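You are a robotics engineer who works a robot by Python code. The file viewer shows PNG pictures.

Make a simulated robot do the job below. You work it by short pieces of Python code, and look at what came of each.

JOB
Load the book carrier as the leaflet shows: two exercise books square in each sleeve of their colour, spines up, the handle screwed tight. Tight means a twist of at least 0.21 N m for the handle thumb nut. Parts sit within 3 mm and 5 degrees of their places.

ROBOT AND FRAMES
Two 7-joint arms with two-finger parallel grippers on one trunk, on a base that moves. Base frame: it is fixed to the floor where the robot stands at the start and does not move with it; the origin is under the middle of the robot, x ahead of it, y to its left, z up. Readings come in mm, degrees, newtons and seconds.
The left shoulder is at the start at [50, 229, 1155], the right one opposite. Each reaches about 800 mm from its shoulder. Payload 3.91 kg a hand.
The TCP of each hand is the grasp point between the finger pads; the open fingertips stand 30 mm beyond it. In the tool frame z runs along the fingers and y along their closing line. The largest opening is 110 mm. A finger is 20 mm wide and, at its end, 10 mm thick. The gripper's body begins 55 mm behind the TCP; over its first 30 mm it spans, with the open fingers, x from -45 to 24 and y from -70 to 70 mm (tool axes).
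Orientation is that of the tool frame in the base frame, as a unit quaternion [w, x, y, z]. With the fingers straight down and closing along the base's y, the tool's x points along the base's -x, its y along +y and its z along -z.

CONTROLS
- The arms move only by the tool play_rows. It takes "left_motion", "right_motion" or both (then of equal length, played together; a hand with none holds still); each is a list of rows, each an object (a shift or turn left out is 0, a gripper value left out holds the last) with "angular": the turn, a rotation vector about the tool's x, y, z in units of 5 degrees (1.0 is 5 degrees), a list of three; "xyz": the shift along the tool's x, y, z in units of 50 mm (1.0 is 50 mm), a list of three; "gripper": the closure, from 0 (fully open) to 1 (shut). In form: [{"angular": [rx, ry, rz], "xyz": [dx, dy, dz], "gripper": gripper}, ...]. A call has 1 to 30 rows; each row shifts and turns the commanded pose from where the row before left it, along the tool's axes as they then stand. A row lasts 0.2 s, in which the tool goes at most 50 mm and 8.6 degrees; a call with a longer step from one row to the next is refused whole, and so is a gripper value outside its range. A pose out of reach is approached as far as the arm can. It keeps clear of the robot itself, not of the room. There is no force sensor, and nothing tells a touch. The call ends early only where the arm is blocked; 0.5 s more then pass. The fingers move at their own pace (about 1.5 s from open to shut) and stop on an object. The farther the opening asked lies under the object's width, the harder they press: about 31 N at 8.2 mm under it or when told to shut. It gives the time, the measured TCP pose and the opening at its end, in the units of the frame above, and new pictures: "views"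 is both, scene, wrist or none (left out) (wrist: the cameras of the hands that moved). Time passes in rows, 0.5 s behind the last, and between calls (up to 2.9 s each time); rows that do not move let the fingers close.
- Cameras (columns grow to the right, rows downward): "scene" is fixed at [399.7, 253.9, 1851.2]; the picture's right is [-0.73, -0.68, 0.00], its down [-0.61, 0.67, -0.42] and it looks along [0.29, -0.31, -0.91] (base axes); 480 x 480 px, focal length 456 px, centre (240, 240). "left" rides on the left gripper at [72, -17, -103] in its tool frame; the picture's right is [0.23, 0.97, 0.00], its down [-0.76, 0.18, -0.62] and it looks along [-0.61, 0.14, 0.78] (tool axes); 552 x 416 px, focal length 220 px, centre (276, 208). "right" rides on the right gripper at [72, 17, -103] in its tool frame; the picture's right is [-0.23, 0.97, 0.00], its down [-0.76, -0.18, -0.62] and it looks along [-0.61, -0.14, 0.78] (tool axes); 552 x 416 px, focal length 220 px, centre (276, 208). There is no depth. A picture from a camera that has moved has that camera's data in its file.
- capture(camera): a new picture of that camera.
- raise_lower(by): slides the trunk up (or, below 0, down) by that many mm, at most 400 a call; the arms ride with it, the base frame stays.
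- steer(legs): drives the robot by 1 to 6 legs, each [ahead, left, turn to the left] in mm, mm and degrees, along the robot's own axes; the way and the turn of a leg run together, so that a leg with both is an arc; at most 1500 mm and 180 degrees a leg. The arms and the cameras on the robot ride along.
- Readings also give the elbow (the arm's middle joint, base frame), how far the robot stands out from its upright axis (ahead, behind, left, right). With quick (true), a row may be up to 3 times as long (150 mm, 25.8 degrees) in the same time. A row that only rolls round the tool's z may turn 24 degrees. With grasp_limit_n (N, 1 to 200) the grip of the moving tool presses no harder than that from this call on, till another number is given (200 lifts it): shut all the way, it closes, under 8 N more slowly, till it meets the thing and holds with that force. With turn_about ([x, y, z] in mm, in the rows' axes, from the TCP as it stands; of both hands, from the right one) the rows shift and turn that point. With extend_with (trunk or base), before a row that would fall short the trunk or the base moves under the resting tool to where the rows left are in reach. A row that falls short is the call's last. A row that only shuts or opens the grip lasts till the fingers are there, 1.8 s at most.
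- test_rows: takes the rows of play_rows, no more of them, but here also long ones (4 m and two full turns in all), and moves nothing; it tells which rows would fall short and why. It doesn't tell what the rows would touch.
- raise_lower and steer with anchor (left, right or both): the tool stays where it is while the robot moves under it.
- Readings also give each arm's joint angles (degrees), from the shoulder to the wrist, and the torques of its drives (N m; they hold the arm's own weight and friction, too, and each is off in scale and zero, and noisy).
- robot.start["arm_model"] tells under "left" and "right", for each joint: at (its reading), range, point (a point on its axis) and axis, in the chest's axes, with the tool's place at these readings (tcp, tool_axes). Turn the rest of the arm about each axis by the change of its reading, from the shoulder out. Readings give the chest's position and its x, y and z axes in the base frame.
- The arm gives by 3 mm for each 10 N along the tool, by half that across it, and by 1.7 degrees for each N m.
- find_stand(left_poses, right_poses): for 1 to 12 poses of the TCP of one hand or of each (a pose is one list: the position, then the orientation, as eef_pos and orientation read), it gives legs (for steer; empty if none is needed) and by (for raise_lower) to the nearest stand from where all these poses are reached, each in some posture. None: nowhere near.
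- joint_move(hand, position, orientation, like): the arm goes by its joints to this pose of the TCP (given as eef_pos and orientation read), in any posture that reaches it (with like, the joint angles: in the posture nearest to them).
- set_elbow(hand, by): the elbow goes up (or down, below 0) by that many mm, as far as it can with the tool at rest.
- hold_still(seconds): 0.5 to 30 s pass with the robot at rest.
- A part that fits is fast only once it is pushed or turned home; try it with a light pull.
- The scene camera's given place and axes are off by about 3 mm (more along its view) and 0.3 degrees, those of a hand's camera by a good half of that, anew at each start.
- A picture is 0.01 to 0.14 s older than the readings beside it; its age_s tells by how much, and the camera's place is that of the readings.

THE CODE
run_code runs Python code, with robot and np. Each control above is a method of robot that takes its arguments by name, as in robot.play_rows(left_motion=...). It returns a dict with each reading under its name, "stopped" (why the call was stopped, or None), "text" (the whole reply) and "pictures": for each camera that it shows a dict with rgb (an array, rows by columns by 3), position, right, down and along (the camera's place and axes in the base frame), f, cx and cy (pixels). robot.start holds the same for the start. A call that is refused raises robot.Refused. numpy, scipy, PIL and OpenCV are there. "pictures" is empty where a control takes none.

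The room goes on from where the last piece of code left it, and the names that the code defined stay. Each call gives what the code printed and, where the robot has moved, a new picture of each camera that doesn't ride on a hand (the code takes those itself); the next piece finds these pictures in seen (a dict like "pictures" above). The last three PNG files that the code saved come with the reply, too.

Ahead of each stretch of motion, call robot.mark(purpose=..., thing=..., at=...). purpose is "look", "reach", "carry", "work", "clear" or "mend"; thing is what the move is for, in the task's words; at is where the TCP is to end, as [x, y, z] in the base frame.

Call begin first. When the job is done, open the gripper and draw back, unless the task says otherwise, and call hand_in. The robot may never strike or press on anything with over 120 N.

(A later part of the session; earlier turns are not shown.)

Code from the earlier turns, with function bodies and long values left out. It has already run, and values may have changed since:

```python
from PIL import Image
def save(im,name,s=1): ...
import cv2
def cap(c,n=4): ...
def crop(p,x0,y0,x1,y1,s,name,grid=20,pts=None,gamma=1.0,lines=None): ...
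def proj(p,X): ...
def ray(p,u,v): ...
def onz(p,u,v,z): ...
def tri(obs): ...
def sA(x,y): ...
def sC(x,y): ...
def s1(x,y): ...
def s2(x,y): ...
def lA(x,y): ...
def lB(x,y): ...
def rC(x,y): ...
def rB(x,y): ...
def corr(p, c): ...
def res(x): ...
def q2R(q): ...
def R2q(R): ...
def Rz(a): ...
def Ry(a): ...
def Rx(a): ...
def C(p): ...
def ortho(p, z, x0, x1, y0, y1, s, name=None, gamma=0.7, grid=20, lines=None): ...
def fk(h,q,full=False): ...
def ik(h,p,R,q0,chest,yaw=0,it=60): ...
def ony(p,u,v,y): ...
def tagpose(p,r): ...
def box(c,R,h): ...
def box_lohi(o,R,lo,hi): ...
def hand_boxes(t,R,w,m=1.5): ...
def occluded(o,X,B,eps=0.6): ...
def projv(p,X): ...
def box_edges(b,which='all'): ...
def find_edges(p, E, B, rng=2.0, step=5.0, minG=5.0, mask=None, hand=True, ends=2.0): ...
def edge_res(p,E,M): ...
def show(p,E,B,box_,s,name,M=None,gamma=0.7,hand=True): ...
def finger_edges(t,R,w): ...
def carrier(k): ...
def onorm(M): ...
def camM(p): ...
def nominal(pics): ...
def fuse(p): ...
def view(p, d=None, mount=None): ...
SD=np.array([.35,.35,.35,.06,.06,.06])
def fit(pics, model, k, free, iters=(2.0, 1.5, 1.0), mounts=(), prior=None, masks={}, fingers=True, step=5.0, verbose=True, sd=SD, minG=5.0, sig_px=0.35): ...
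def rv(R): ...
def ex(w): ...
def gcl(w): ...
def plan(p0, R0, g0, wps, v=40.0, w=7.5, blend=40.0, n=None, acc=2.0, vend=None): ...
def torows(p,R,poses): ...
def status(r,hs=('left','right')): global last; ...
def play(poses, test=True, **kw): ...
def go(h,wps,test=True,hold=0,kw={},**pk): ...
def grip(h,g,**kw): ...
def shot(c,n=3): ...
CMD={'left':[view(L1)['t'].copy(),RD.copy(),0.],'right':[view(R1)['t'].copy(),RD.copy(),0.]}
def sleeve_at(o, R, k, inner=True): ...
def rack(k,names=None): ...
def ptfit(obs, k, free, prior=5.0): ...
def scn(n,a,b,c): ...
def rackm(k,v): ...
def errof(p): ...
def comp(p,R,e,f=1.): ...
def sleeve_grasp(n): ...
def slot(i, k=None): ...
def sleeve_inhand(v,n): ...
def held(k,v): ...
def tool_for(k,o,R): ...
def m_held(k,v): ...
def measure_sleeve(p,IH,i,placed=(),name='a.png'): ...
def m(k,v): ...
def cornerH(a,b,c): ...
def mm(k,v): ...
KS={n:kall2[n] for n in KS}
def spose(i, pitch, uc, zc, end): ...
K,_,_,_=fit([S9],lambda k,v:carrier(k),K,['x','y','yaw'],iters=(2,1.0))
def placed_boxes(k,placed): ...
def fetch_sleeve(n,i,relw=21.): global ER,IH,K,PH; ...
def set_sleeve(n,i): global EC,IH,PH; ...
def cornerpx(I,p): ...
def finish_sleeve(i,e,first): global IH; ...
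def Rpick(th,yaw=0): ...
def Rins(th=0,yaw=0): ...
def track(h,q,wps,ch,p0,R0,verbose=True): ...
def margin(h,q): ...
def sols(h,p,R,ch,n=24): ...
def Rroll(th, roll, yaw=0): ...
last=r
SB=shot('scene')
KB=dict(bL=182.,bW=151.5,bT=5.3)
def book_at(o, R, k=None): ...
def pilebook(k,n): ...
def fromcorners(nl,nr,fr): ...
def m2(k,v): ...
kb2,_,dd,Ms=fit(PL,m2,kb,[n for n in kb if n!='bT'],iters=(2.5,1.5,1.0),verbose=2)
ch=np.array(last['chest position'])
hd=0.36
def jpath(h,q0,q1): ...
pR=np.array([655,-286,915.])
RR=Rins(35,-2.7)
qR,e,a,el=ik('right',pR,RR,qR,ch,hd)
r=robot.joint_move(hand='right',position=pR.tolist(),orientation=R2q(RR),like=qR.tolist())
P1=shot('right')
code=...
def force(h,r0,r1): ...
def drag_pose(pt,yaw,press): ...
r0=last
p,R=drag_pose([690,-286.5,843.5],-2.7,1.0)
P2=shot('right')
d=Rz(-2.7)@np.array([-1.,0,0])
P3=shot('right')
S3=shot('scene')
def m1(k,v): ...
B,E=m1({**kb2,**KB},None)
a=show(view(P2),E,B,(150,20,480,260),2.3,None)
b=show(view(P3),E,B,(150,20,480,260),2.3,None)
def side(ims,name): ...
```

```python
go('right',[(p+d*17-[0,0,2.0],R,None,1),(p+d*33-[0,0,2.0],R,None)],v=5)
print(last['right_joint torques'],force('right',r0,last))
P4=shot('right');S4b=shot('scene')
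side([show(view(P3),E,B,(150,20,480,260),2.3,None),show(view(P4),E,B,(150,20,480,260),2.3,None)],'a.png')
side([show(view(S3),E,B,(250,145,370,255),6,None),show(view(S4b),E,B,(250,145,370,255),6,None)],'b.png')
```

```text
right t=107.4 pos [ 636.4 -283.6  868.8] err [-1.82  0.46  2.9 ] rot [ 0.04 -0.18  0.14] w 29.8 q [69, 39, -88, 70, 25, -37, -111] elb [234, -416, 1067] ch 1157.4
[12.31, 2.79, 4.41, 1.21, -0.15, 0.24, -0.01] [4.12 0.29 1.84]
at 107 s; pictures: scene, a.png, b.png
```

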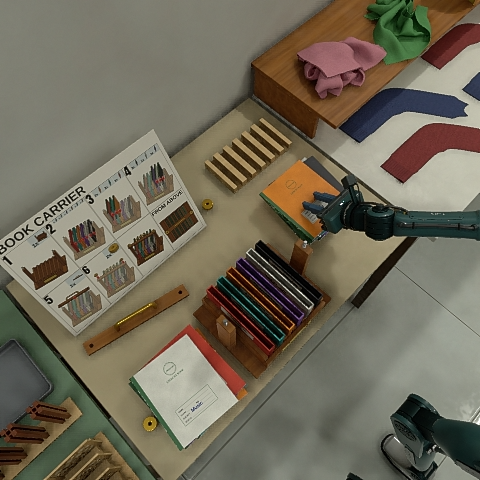

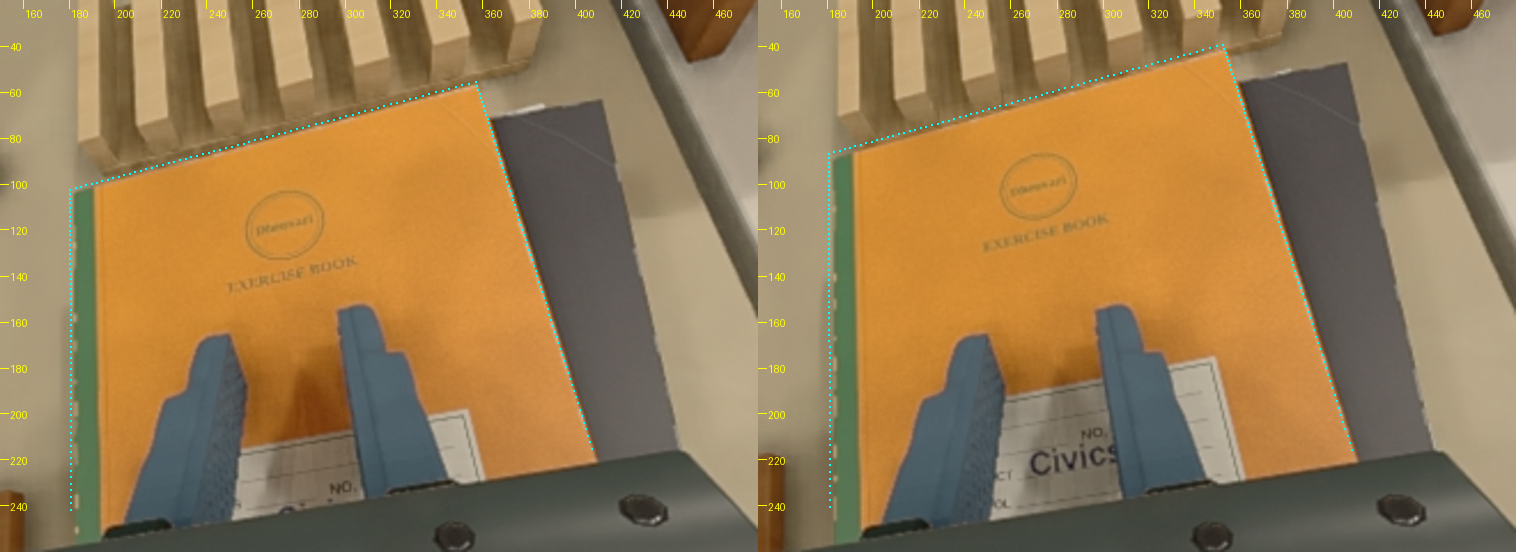

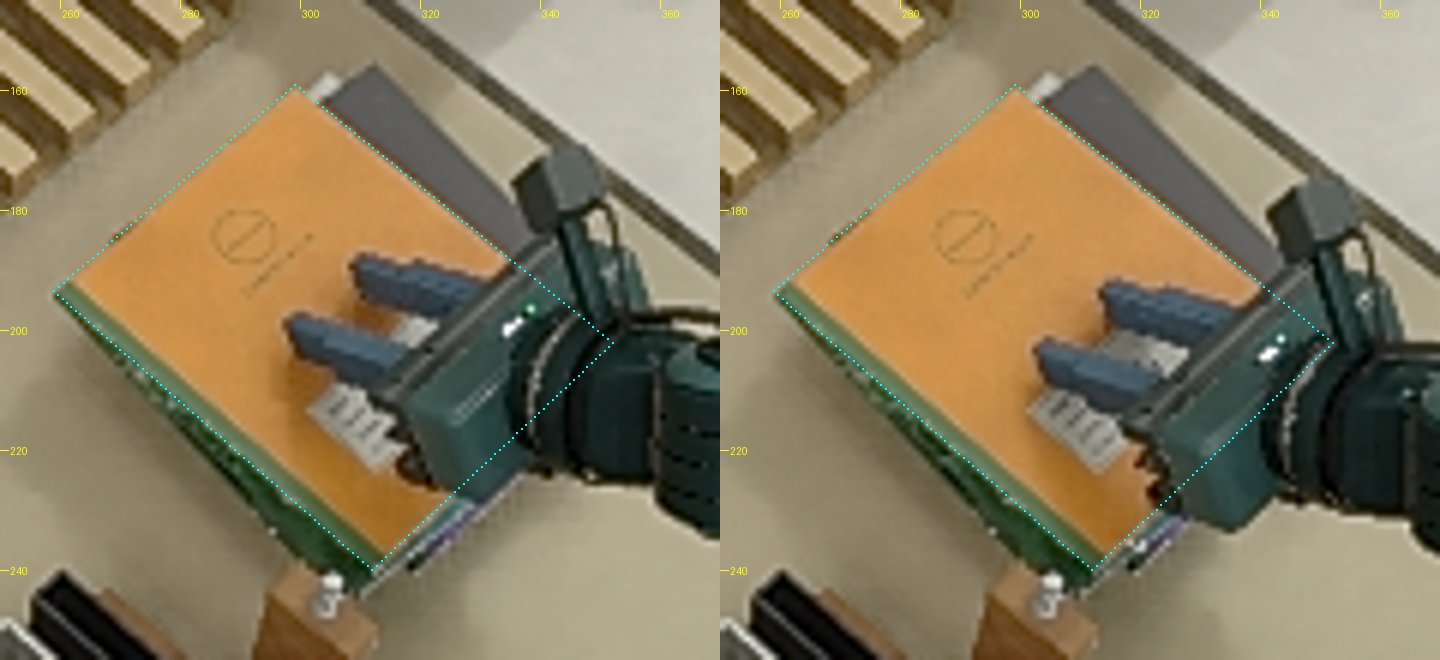

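```python
kk={**kb2,**KB}
for P in(P1,P2,P3,P4):
    k_,_,dd,_=fit([P],m1,kk,['R1x','R1y','R1a'],iters=(3,1.5,1),verbose=0)
    print({n:round(k_[n],2) for n in['R1x','R1y','R1a']},view(P)['t'])
for S in(SB,S3,S4b):
    S['mask']=lambda q:q[0]>305 and q[1]>172
    k_,_,dd,_=fit([S],m1,kk,['R1x','R1y','R1a'],iters=(2,1),verbose=0);print({n:round(k_[n],2) for n in['R1x','R1y','R1a']})
np.set_printoptions(precision=1)
def hookpose(x,y,z,th=45,yaw=0):
    R=Rins(th,yaw);return np.array([x,y,z])-R@np.array([-10,0,30]),R
seqR=[hookpose(778,-290,860),hookpose(778,-290,825),hookpose(735,-290,825),hookpose(700,-280,900),(np.array([490,-220,880]),Rpick(10)),(np.array([540,-220,850]),Rpick(10)),(np.array([530,-225,1000]),Rpick(10)),(np.array([480,-89,1110]),Rins()),(np.array([480,-89,935]),Rins()),(np.array([425,-89,960]),Rins()),(np.array([480,66,1100]),Rins()),(np.array([480,66,935]),Rins()),(np.array([425,66,960]),Rins()),(np.array([470,-200,1040]),Rins(20)),hookpose(778,-290,860)]
for ch_ in [np.array([10,-10,1157.]),np.array([10,-10,1100.]),np.array([35,-10,1157.])]:
    print(ch_);track('right',last['right_joint angles'],seqR,ch_,seqR[0][0]-[60,0,0],Rins(35))
```

```text
{'R1x': np.float64(676.8), 'R1y': np.float64(-287.34), 'R1a': np.float64(-2.87)} [ 654.1  -285.94  914.87]
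{'R1x': np.float64(676.83), 'R1y': np.float64(-287.13), 'R1a': np.float64(-2.75)} [ 670.54 -285.43  868.37]
{'R1x': np.float64(675.1), 'R1y': np.float64(-286.91), 'R1a': np.float64(-2.77)} [ 653.82 -285.54  868.76]
{'R1x': np.float64(673.82), 'R1y': np.float64(-287.04), 'R1a': np.float64(-2.79)} [ 636.42 -284.31  868.62]
{'R1x': np.float64(675.54), 'R1y': np.float64(-285.84), 'R1a': np.float64(-2.83)}
{'R1x': np.float64(674.18), 'R1y': np.float64(-285.52), 'R1a': np.float64(-2.99)}
{'R1x': np.float64(673.66), 'R1y': np.float64(-285.44), 'R1a': np.float64(-2.85)}
[  10.  -10. 1157.]
   [ 764. -290.  888.] [  78   24  -94   40   70  -34 -152] err 0.0 elbow [ 344. -349. 1096.]
   [ 764. -290.  853.] [  74   21  -93   33   71  -30 -156] err 0.0 elbow [ 345. -332. 1076.]
   [ 721. -290.  853.] [  76   33  -98   57   55  -33 -133] err 0.0 elbow [ 322. -391. 1088.]
   [ 686. -280.  928.] [  82   42  -94   77   51  -45 -127] err 0.0 elbow [ 299. -433. 1121.]
   [ 490 -220  880] [  63   53 -112  119  -35  -76 -155] err 0.0 elbow [ 238. -474. 1060.]
   [ 540 -220  850] [  63   47 -110  105  -34  -69 -150] err 0.0 elbow [ 257. -453. 1047.]
   [ 530 -225 1000] [  92   55 -119  127  -13  -72 -159] err 0.0 elbow [ 250. -485. 1153.]
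   [ 480  -89 1110] [  60   30  -73  133  -21  -96 -108] err 0.0 elbow [ 304. -377. 1024.]
   [480 -89 935] [ 27  29 -70 117 -52 -74 -98] err 0.0 elbow [ 194. -373.  911.]
   [425 -89 960] [  18   28  -67  128  -57  -76 -107] err 0.0 elbow [ 153. -370.  891.]
   [ 480   66 1100] [  44   -6  -66  109  -43  -91 -124] err 0.0 elbow [ 279. -190.  942.]
   [480  66 935] [  28    0  -72   95  -60  -77 -103] err 0.0 elbow [ 211. -220.  886.]
   [425  66 960] [  20   -1  -72  105  -66  -80 -112] err 0.0 elbow [ 173. -214.  869.]
   [ 470 -200 1040] [  39   50  -48  141    3  -84 -115] err 0.0 elbow [ 201. -468. 1001.]
   [ 764. -290.  888.] [  77   24  -90   40   67  -35 -153] err 0.0 elbow [ 343. -349. 1090.]
[  10.  -10. 1100.]
   [ 764. -290.  888.] [  83   28  -93   46   69  -40 -151] err 0.0 elbow [ 342. -365. 1066.]
   [ 764. -290.  853.] [  80   26  -93   43   69  -36 -151] err 0.0 elbow [ 343. -357. 1049.]
   [ 721. -290.  853.] [  81   36  -96   63   58  -39 -135] err 0.0 elbow [ 318. -406. 1057.]
   [ 686. -280.  928.] [  87   44  -93   79   57  -51 -131] err 0.0 elbow [ 297. -439. 1088.]
   [ 490 -220  880] [  76   55 -116  127  -26  -78 -158] err 0.0 elbow [ 243. -484. 1044.]
   [ 540 -220  850] [  74   50 -115  114  -26  -71 -154] err 0.0 elbow [ 263. -465. 1033.]
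   [ 530 -225 1000] [ 106   56 -123  131   -2  -71 -162] err 0.0 elbow [ 242. -487. 1140.]
   [ 480  -89 1110] [  84   32  -82  134   -2 -102  -97] err 0.0 elbow [ 333. -384. 1074.]
   [480 -89 935] [  41   31  -76  124  -41  -84 -100] err 0.0 elbow [ 243. -383.  895.]
   [425 -89 960] [  28   28  -69  135  -48  -86 -113] err 0.0 elbow [ 200. -369.  855.]
   [ 480   66 1100] [  55   -7  -65  110  -35  -98 -126] err 0.0 elbow [ 315. -182.  932.]
   [480  66 935] [  34   -1  -72  102  -53  -83 -110] err 0.0 elbow [ 239. -217.  847.]
   [425  66 960] [  26   -3  -72  111  -60  -86 -120] err 0.0 elbow [ 203. -202.  827.]
   [ 470 -200 1040] [  53   51  -49  142   15  -91 -115] err 0.0 elbow [ 233. -469.  984.]
   [ 764. -290.  888.] [  82   28  -89   46   67  -41 -151] err 0.0 elbow [ 341. -365. 1060.]
[  35.  -10. 1157.]
   [ 764. -290.  888.] [  79   31  -96   53   61  -36 -140] err 0.0 elbow [ 354. -383. 1101.]
   [ 764. -290.  853.] [  75   29  -96   49   61  -32 -140] err 0.0 elbow [ 356. -371. 1083.]
   [ 721. -290.  853.] [  75   38  -97   67   48  -36 -126] err 0.0 elbow [ 332. -414. 1089.]
   [ 686. -280.  928.] [  80   46  -93   85   48  -48 -124] err 0.0 elbow [ 310. -450. 1118.]
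   [ 490 -220  880] [  60   55 -111  123  -38  -78 -156] err 0.0 elbow [ 250. -481. 1053.]
   [ 540 -220  850] [  60   49 -109  110  -36  -72 -152] err 0.0 elbow [ 269. -461. 1042.]
   [ 530 -225 1000] [  89   58 -118  132  -15  -75 -161] err 0.0 elbow [ 264. -492. 1146.]
   [ 480  -89 1110] [  55   28  -70  138  -25  -99 -114] err 0.0 elbow [ 320. -367.  998.]
   [480 -89 935] [  21   29  -67  121  -56  -73 -101] err 0.0 elbow [ 192. -371.  897.]
   [425 -89 960] [  11   28  -65  131  -62  -75 -109] err 0.0 elbow [ 149. -366.  881.]
   [ 480   66 1100] [  40   -8  -66  113  -48  -92 -128] err 0.0 elbow [ 285. -180.  927.]
   [480  66 935] [  23    0  -72   98  -64  -77 -106] err 0.0 elbow [ 213. -218.  875.]
   [425  66 960] [  15   -2  -73  108  -70  -79 -114] err 0.0 elbow [ 172. -211.  860.]
   [ 470 -200 1040] [  33   50  -45  144    0  -87 -117] err 16.0 elbow [ 213. -466.  988.]
   [ 764. -290.  888.] [  76   31  -90   53   58  -38 -142] err 0.0 elbow [ 352. -383. 1091.]
at 107 s; pictures: none, as the robot has not moved
```

```python
np.set_printoptions(precision=2)
kb2['R1x']=674.0;kb2['R1y']=-286.4;kb2['R1a']=-2.8
robot.mark(purpose='mend',thing='orange exercise book',at=[754,-288,895])
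c=CMD['right'][0]
go('right',[(c+[33,0,32],Rins(45,-2.8),None)],v=20)
def heading(r): a=r['chest axes'][0];return np.degrees(np.arctan2(a[1],a[0]))
def steer(legs):
    global last
    r0=last;r=robot.steer(legs=legs);D=Rz(heading(r)-heading(r0));c0=np.array(r0['chest position']);c1=np.array(r['chest position'])
    for h in CMD: CMD[h]=[c1+D@(CMD[h][0]-c0),D@CMD[h][1],CMD[h][2]]
    print('chest',c1,heading(r));status(r);return r
steer([[83,0,0]])
P5=shot('right');S5=shot('scene')
B,E=m1({**kb2,**KB},None)
show(view(P5),E,B,(100,20,500,280),3.5,'a.png');
```

```text
right t=108.8 pos [ 671.1 -284.4  897.5] err [-0.12 -0.34 -0.4 ] rot [ 0.06  0.08 -0.03] w 29.8 q [78, 31, -91, 54, 56, -40, -136] elb [264, -382, 1098] ch 1157.4
chest [  26.7  -10.5 1158.7] 0.35522928135657533
left t=110.1 pos [ 368.9  391.8 1078.6] err [-276.8   51.6   -2.7] rot [0.   0.   0.46] w 110.0 q [108, 85, -87, 116, -79, 108, -148] elb [119, 525, 1176] ch 1158.7
right t=110.1 pos [ 756.2 -282.9  896.6] err [-0.72  0.96 -2.6 ] rot [ 0.06  0.08 -0.03] w 29.8 q [78, 31, -91, 54, 56, -40, -136] elb [348, -378, 1098] ch 1158.7
at 110 s; pictures: scene, a.png
```

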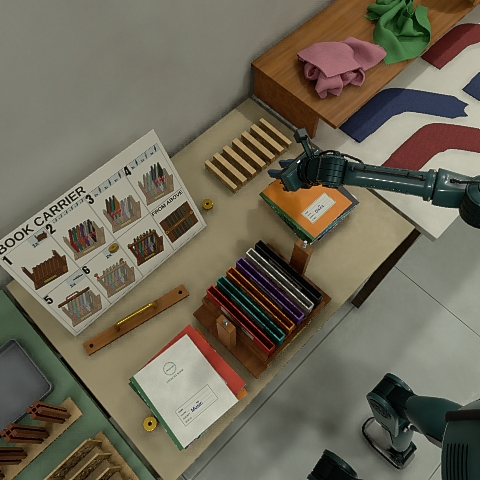

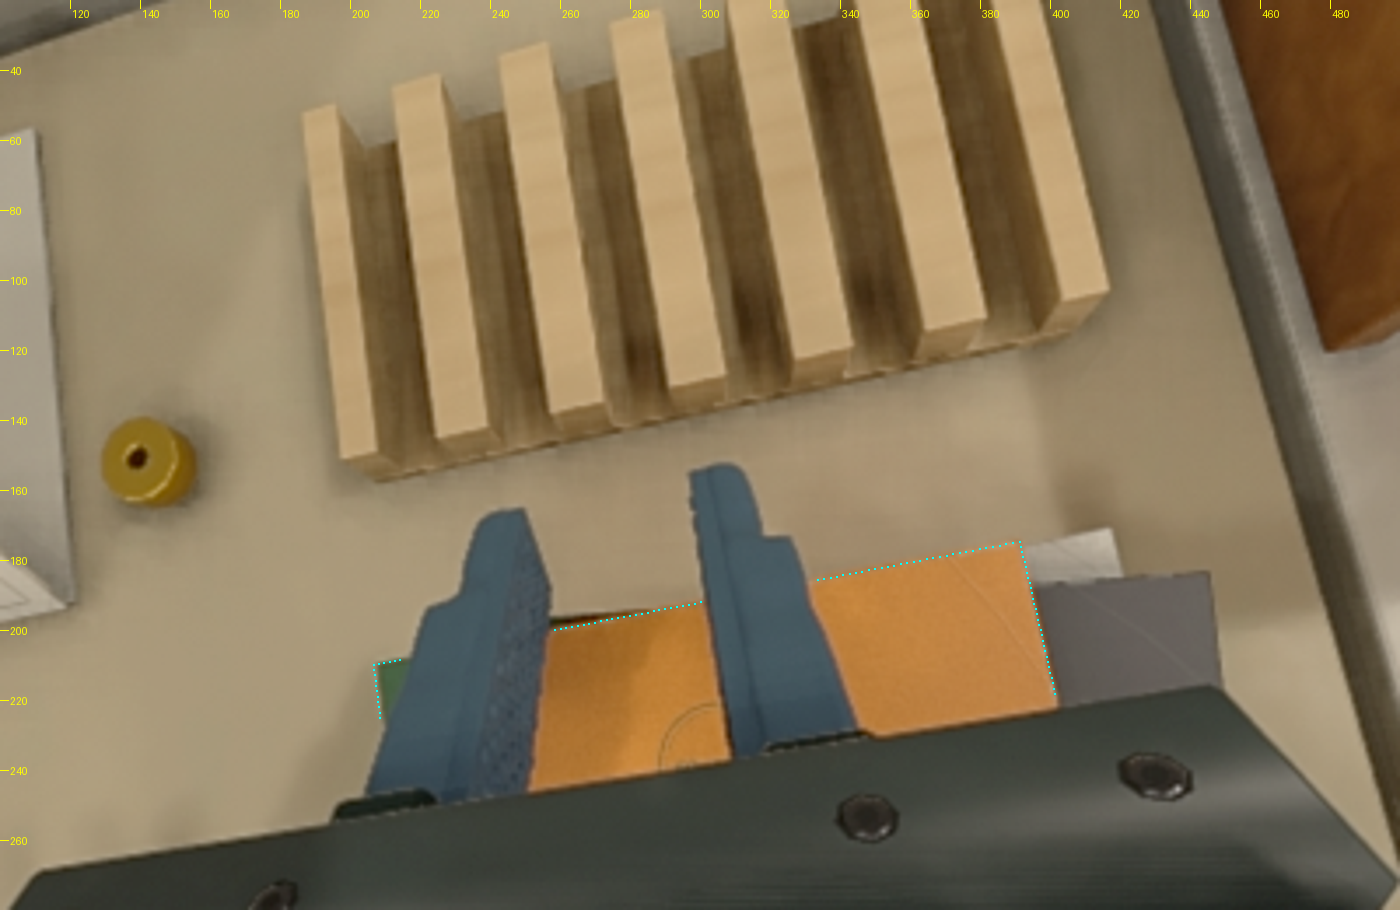

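```python
CMD['right'][0][2]-=1.3
code=r'''
def hook(h,b,D,e,depth=3.4,yaw=None,th=45,pre=[],gap=6):
    # b=(x,y,z,a): centre of the book's top face and its yaw
    a=b[3] if yaw is None else yaw
    R=Rins(th,a);ax=Rz(b[3])@np.array([1.,0,0]);far=np.array(b[:3])+ax*KB['bL']/2
    off=R@np.array([-10,0,30]);ramp=depth/np.tan(np.radians(th))
    p0=far+ax*(ramp+gap)-[0,0,depth]-off;p1=far+ax*(ramp-D)-[0,0,depth]-off
    return [comp(p0+[0,0,14],R,e)+(None,8),comp(p0,R,e)+(None,2.5),comp(p1,R,e)+(None,)]
'''
exec(code)
e=errof(P5);print(e[0],np.degrees(rv(e[1])))
bk=[kb2['R1x'],kb2['R1y'],843.5,kb2['R1a']]
w=hook('right',bk,33,e)
robot.mark(purpose='work',thing='orange exercise book',at=w[-1][0].tolist())
go('right',w,v=9)
P6=shot('right');S6=shot('scene');v=view(P6);print('tip edge',v['t']+v['R']@np.array([-10,0,30]))
kk={**kb2,**KB};kk['R1x']-=33;kk['R1y']+=1.6
B,E=m1(kk,None)
show(view(P6),E,B,(100,20,500,280),3.5,'a.png');show(view(S6),E,B,(250,145,380,265),8,'b.png');
```

```text
[-1.12  0.93 -1.36] [0.09 0.11 0.03]
right t=112.4 pos [ 722.3 -288.9  869.5] err [-0.42  0.75 -0.25] rot [0.25 0.08 0.05] w 29.8 q [74, 37, -92, 65, 47, -40, -126] elb [328, -409, 1087] ch 1158.7
tip edge [ 735.91 -289.65  841.13]
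at 112 s; pictures: scene, a.png, b.png
```

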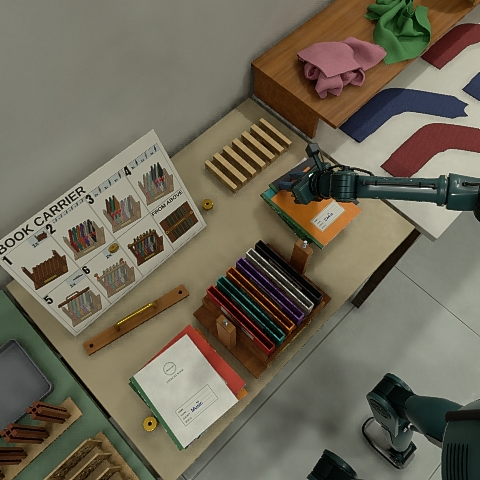

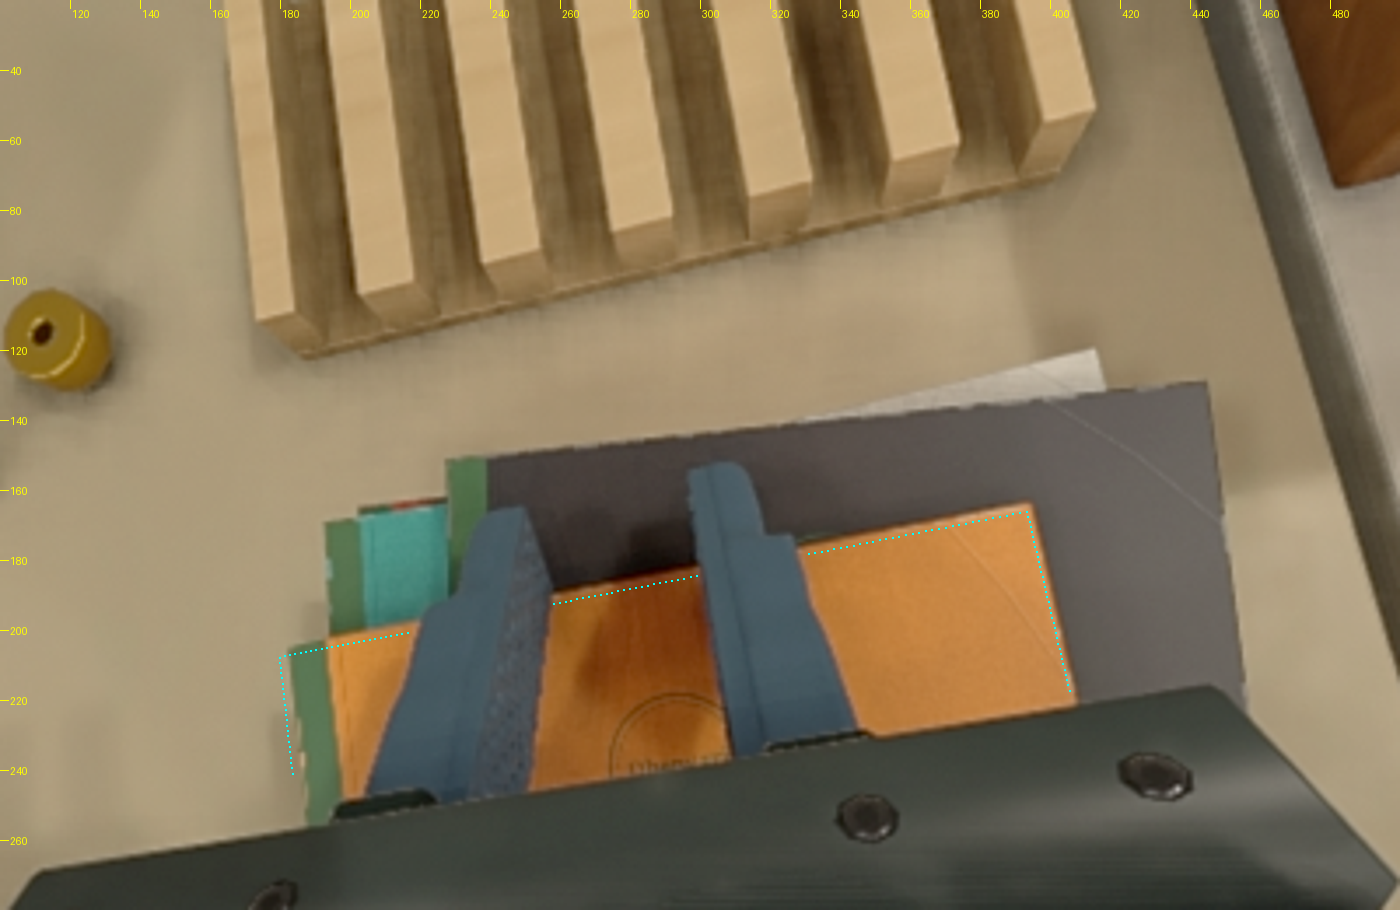

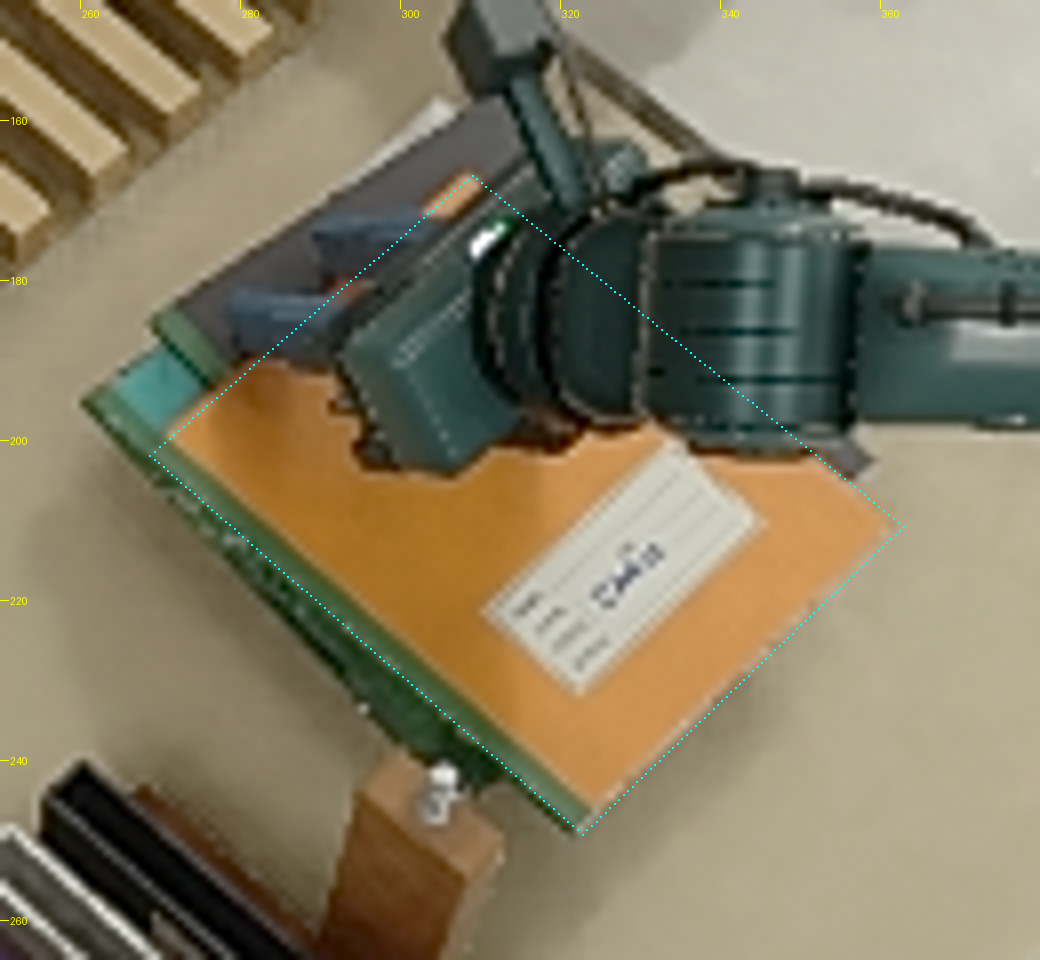

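```python
code=r'''
def bkbox(b): return book_at(np.array(b[:3]),Rz(b[3]))
def fit_book(b,pics,extra=[],iters=(3,1.5,1),freez=False,sd=SD,verbose=1):
    k=dict(zip(['x','y','z','a'],b))
    def m(k,v):
        bx=bkbox([k['x'],k['y'],k['z'],k['a']]);return [bx]+extra,box_edges(bx,'top')
    k,_,dd,Ms=fit(pics,m,k,['x','y','a']+(['z'] if freez else []),iters=iters,verbose=verbose,sd=sd)
    return [k[n] for n in 'xyza']
def arm_mask(S,r,hs=('left','right')):
    # pixels that an arm hides in the scene picture
    V=view(S);im=np.zeros((480,480),np.uint8)
    for h in hs:
        t=np.array(r[h+'_eef_pos']);R=q2R(r[h+'_orientation']);el=np.array(r[h+'_elbow'])
        for bx in hand_boxes(t,R,r[h+'_grip_width'],3)+[box_lohi(t,R,(20,-45,-140),(105,45,-85))]:
            pts=np.array([e[0] for e in box_edges(bx)]+[e[1] for e in box_edges(bx)]);q,z=projv(V,pts)
            cv2.fillConvexPoly(im,cv2.convexHull(np.round(q).astype(np.int32)),1)
        wr=t-190*R[:,2]
        for a,b_ in((t-130*R[:,2],wr),(wr,el)):
            for f in np.linspace(0,1,15):
                q,z=projv(V,a+(b_-a)*f);cv2.circle(im,tuple(int(x) for x in q[0]),int(62*V['f']/z[0]),1,-1)
    S['mask']=lambda q:im[int(q[1]),int(q[0])]>0
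    return S
def sshot(): return arm_mask(shot('scene'),last)
def surf(lo,hi,step=9):
    g=[np.linspace(a,b,max(2,int(np.ceil(abs(b-a)/step))+1)) for a,b in zip(lo,hi)]
    X=np.stack(np.meshgrid(*g,indexing='ij'),-1).reshape(-1,3)
    return X[((X==np.array(lo))|(X==np.array(hi))).any(1)]
def hand_pts(h,w):
    s0=17 if h=='right' else -17
    d={'body':np.r_[surf((-45,-57,-85),(24,57,-55)),surf((-45,-62,-135),(30,62,-75)),surf((-45,-45,-235),(45,45,-135),15)],'cam':surf((52,s0-22,-135),(100,s0+22,-86))}
    d['fing']=np.concatenate([np.r_[surf((-10,s*w/2,2),(10,s*(w/2+10),30),5),surf((-10,s*w/2,-55),(10,s*(w/2+15),2),7)] for s in(-1,1)])
    return d
def sdist(X,b):
    c,R,hh=b;d=np.abs((X-c)@R)-hh;return np.linalg.norm(np.maximum(d,0),axis=1)+np.minimum(d.max(1),0)
INBOOKS={i:[] for i in range(1,7)};PILE={'R':6,'L':6}
def world():
    W={'table':box((750,-22,765),Rz(-2.1),(306,431,10)),'table2':box((750,850,765),Rz(-2.1),(306,431,10)),'stuffL':box((640,600,830),np.eye(3),(180,160,55)),'leaf':box((960,130,860),Rz(-3),(125,225,90))}
    o=np.array([K['x'],K['y'],0]);R=Rz(K['yaw'])
    W['base']=box_lohi(o,R,(-106,-132,775),(106,132,793));W['crate']=box_lohi(o,R,(-106,-99,793),(106,99,849))
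    for s,n in((-1,'postR'),(1,'postL')):
        W[n]=box_lohi(o,R,(-19.5,s*118.5-8.7,793),(19.5,s*118.5+8.7,955.5));W['stud'+n]=box_lohi(o,R,(-4,s*118.5-4,955),(4,s*118.5+4,980))
    for i in range(1,7):
        v=(3.5-i)*K['pitch'];W['sl%d'%i]=box_lohi(o,R,(-95,v-9,793),(95,v+9,899))
        if INBOOKS[i]:W['bk%d'%i]=box_lohi(o,R,(-92,v-6.5,899),(92,v+6.5,948))
    W['riserR']=box((675,-292,793),Rz(-2),(56,46,18.5));W['riserL']=box((565,240,793),Rz(-2),(56,46,18.5))
    if PILE['R']:W['pileR']=box_lohi(np.array([672,-290,0]),Rz(-4),(-97,-95,811.7),(97,92,811.7+5.3*PILE['R']))
    if PILE['L']:W['pileL']=box_lohi(np.array([565,240,0]),Rz(-4),(-98,-95,811.7),(98,92,811.7+5.3*PILE['L']))
    W['nutL']=box((578,348,783),np.eye(3),(16,16,9))
    return W
def clear(h,poses,heldpts=None,extra={},skip=(),lim=12):
    W={**world(),**extra};best={};p0=CMD[h]
    full=[]
    for a,b in zip([p0]+poses[:-1],poses):
        for f in(.5,1):full.append((a[0]+(b[0]-a[0])*f,a[1]@ex(rv(a[1].T@b[1])*f),a[2]+(b[2]-a[2])*f))
    for j,(p,R,g) in enumerate(full):
        d=hand_pts(h,max(5.3,110*(1-g)))
        if heldpts is not None:d['held']=heldpts
        for n,X in d.items():
            Xw=p+X@R.T
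            for m_,b in W.items():
                if m_ in skip or (n,m_) in skip:continue
                x=sdist(Xw,b).min()
                if x<lim and x<best.get((n,m_),(1e9,))[0]:best[(n,m_)]=(round(float(x),1),j//2)
    print('close:',best,'rows',len(poses));return best
def grasp_pose(b,th=10,w=60,side=12,depth=22,gap=3.0):
    # TCP before closing, the lower pad 'gap' under the book's near edge
    R=Rpick(th,b[3]);Q=Rz(b[3])
    edge=np.array(b[:3])+Q@np.array([-KB['bL']/2,KB['bW']/2-side,-KB['bT']-gap])
    return edge-R@np.array([0,-w/2,30-depth]),R
'''
exec(code)
arm_mask(S6,last)
bk=fit_book([kk['R1x']+1.5,kk['R1y']-1,843.5,kk['R1a']],[P6,S6])
pg,Rg=grasp_pose(bk);print(pg)
pre=pg-Rz(bk[3])@np.array([34,0,0])
c=CMD['right'][0];PILE['R']=5
ps=plan(*CMD['right'],[(c+[0,0,35],None,None,20),([580,-270,945],Rroll(25,45,-2.8),gcl(60),60),(pre+[-12,0,45],Rg,None,30),(pre,Rg,None)],v=38,w=8,vend=3)
clear('right',ps,extra={'top':bkbox(bk)})
```

```text
x=642.90(0.28) y=-285.44(0.36) a=-3.08(0.15)
  right 41 med 0.1;  scene 24 med 0.35;
[ 552.4  -216.58  866.13]
close: {('fing', 'pileR'): (7.7, 0), ('fing', 'top'): (3.6, 0)} rows 17
at 112 s; pictures: none, as the robot has not moved
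```

```python
robot.mark(purpose='reach',thing='orange exercise book',at=pg.tolist())
play({'right':ps})
P7=shot('right');S7=sshot()
bk=fit_book(bk,[P7,S7],iters=(2,1))
show(view(P7),box_edges(bkbox(bk)),[bkbox(bk)],(0,0,552,300),2.7,'a.png');show(view(S7),box_edges(bkbox(bk)),[bkbox(bk)],(250,145,420,315),7,'b.png');
```

```text
right t=116.2 pos [ 518.9 -213.   866.1] err [ 0.45  1.75 -0.03] rot [0.2  0.09 0.07] w 60.0 q [68, 46, -119, 114, -31, -81, -149] elb [287, -451, 1066] ch 1159.3
x=642.54(0.35) y=-284.71(0.31) a=-2.86(0.22)
  right 54 med 0.25;  scene 42 med 0.18;
at 116 s; pictures: scene, a.png, b.png
```

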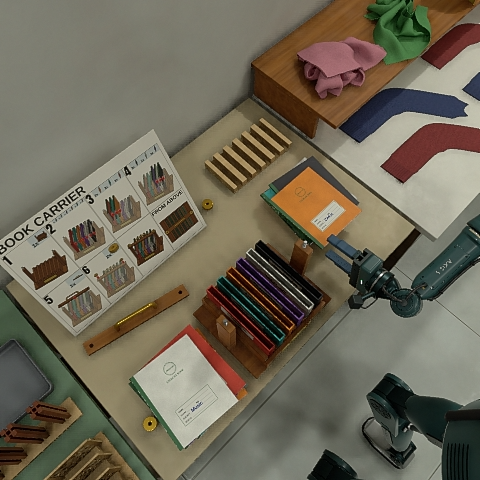

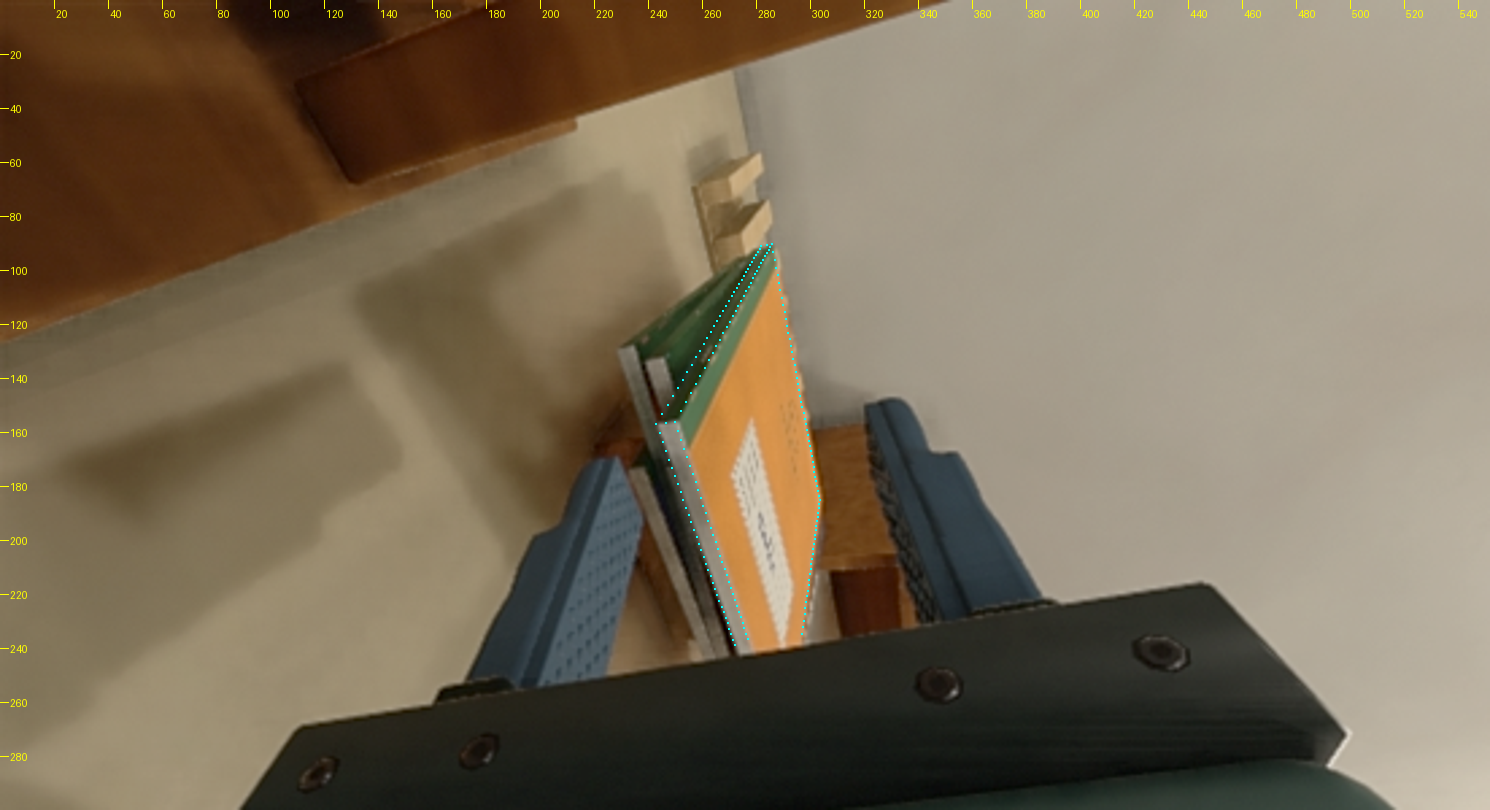

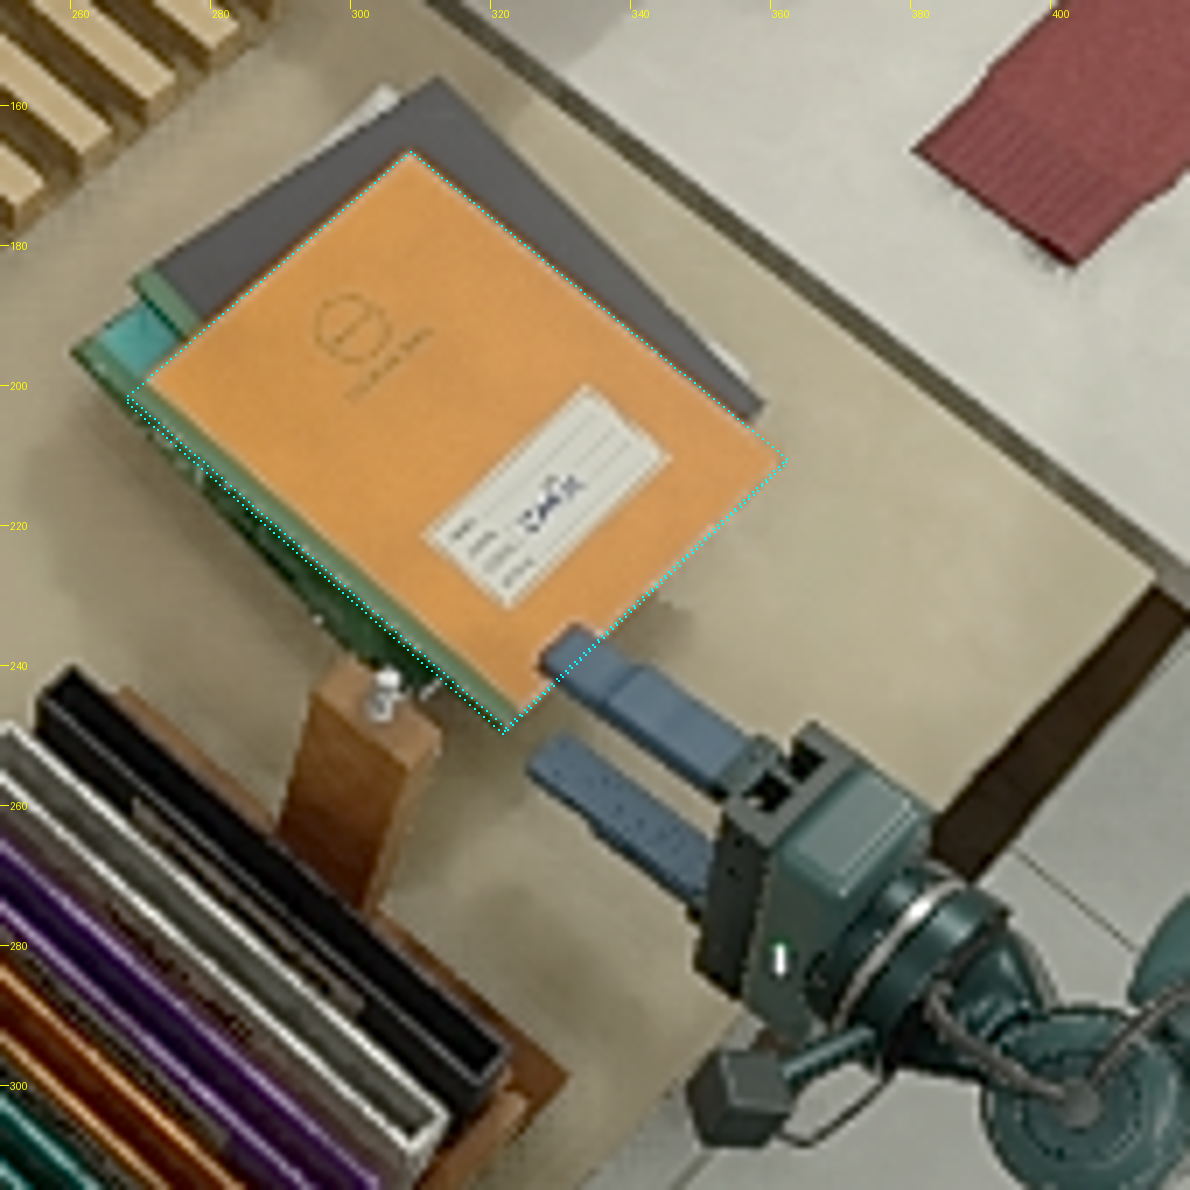

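```python
code=r'''
def pinch(h,b,P,side=12,depth=22,th=10,w=60,rise=9.):
    e=errof(P);pg,Rg=grasp_pose(b,th,w,side,depth);p,R=comp(pg,Rg,e)
    ps=plan(*CMD[h],[(p,R,None)],v=11)
    ps+=[(p+np.array([0,0,rise*f]),R,1.) for f in(0,.15,.45,.8,1,1)]
    play({h:ps})
def book_pts(I):
    X=surf((-KB['bL']/2,-KB['bW']/2,-2.65),(KB['bL']/2,KB['bW']/2,2.65),7)
    t,Q=book_in_tool(I);return t+X@Q.T
QB=np.array([[0,1.,0],[0,0,1.],[1.,0,0]])   # book axes in tool axes (columns)
def book_in_tool(I):
    # pad centre at tool (0,0,19); 'side','depth' place the spine corner
    Q=Rx(I['ba'])@Rz(I['bc'])@Ry(I['bb'])@QB
    c=np.array([0,I['by'],19.])
    return c+Q@np.array([KB['bL']/2-I['depth']+11,I['side']-KB['bW']/2,0]),Q
def book_held(I,v):
    t,Q=book_in_tool(I);return v['t']+v['R']@t,v['R']@Q
def tool_for_book(I,o,R):
    t,Q=book_in_tool(I);Rt=R@Q.T;return o-Rt@t,Rt
def heldbox(I,v):
    o,R=book_held(I,v);return box(o,R,(KB['bL']/2,KB['bW']/2,KB['bT']/2))
SL={i:dict(u=0.,v=0.,a=0.,l=0.) for i in range(1,7)}
def mouth(i,k=None,s=None):
    s=s or SL[i];o,R=slot(i,k)
    return o+R@np.array([s['u'],s['v'],KS['sH']+0.6]),R@Rz(s['a'])@Rx(s['l'])
UP=np.array([[1.,0,0],[0,0,-1.],[0,1.,0]])  # book axes in sleeve axes, spine up
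def bpose(i,pitch,u,v,z,end=-1,lean=0,yaw=0):
    # book with its lower corner 'end' at (u,v,z) from the mouth, u from the centred place
    o,R=mouth(i);Q=R@Rz(yaw)@Rx(lean)@Ry(pitch)@UP
    c=o+R@np.array([end*KB['bL']/2+u,v,z])
    return c-Q@np.array([end*KB['bL']/2,-KB['bW']/2,0]),Q
'''
exec(code)
pinch('right',bk,P7)
IB=dict(side=12.,depth=22.,by=0.,ba=0.,bb=0.,bc=0.)
P8=shot('right');S8b=sshot()
hb=heldbox(IB,view(P8))
show(view(P8),box_edges(hb),[hb],(150,50,420,280),4.5,'a.png');show(view(S8b),box_edges(hb),[hb],(250,145,420,315),7,'b.png');
```

```text
right t=119.7 pos [ 551.5 -217.5  875.3] err [-0.44 -0.1   0.17] rot [0.2  0.29 0.05] w 4.8 q [70, 46, -117, 110, -28, -76, -150] elb [290, -445, 1077] ch 1159.2
at 120 s; pictures: scene, a.png, b.png
```

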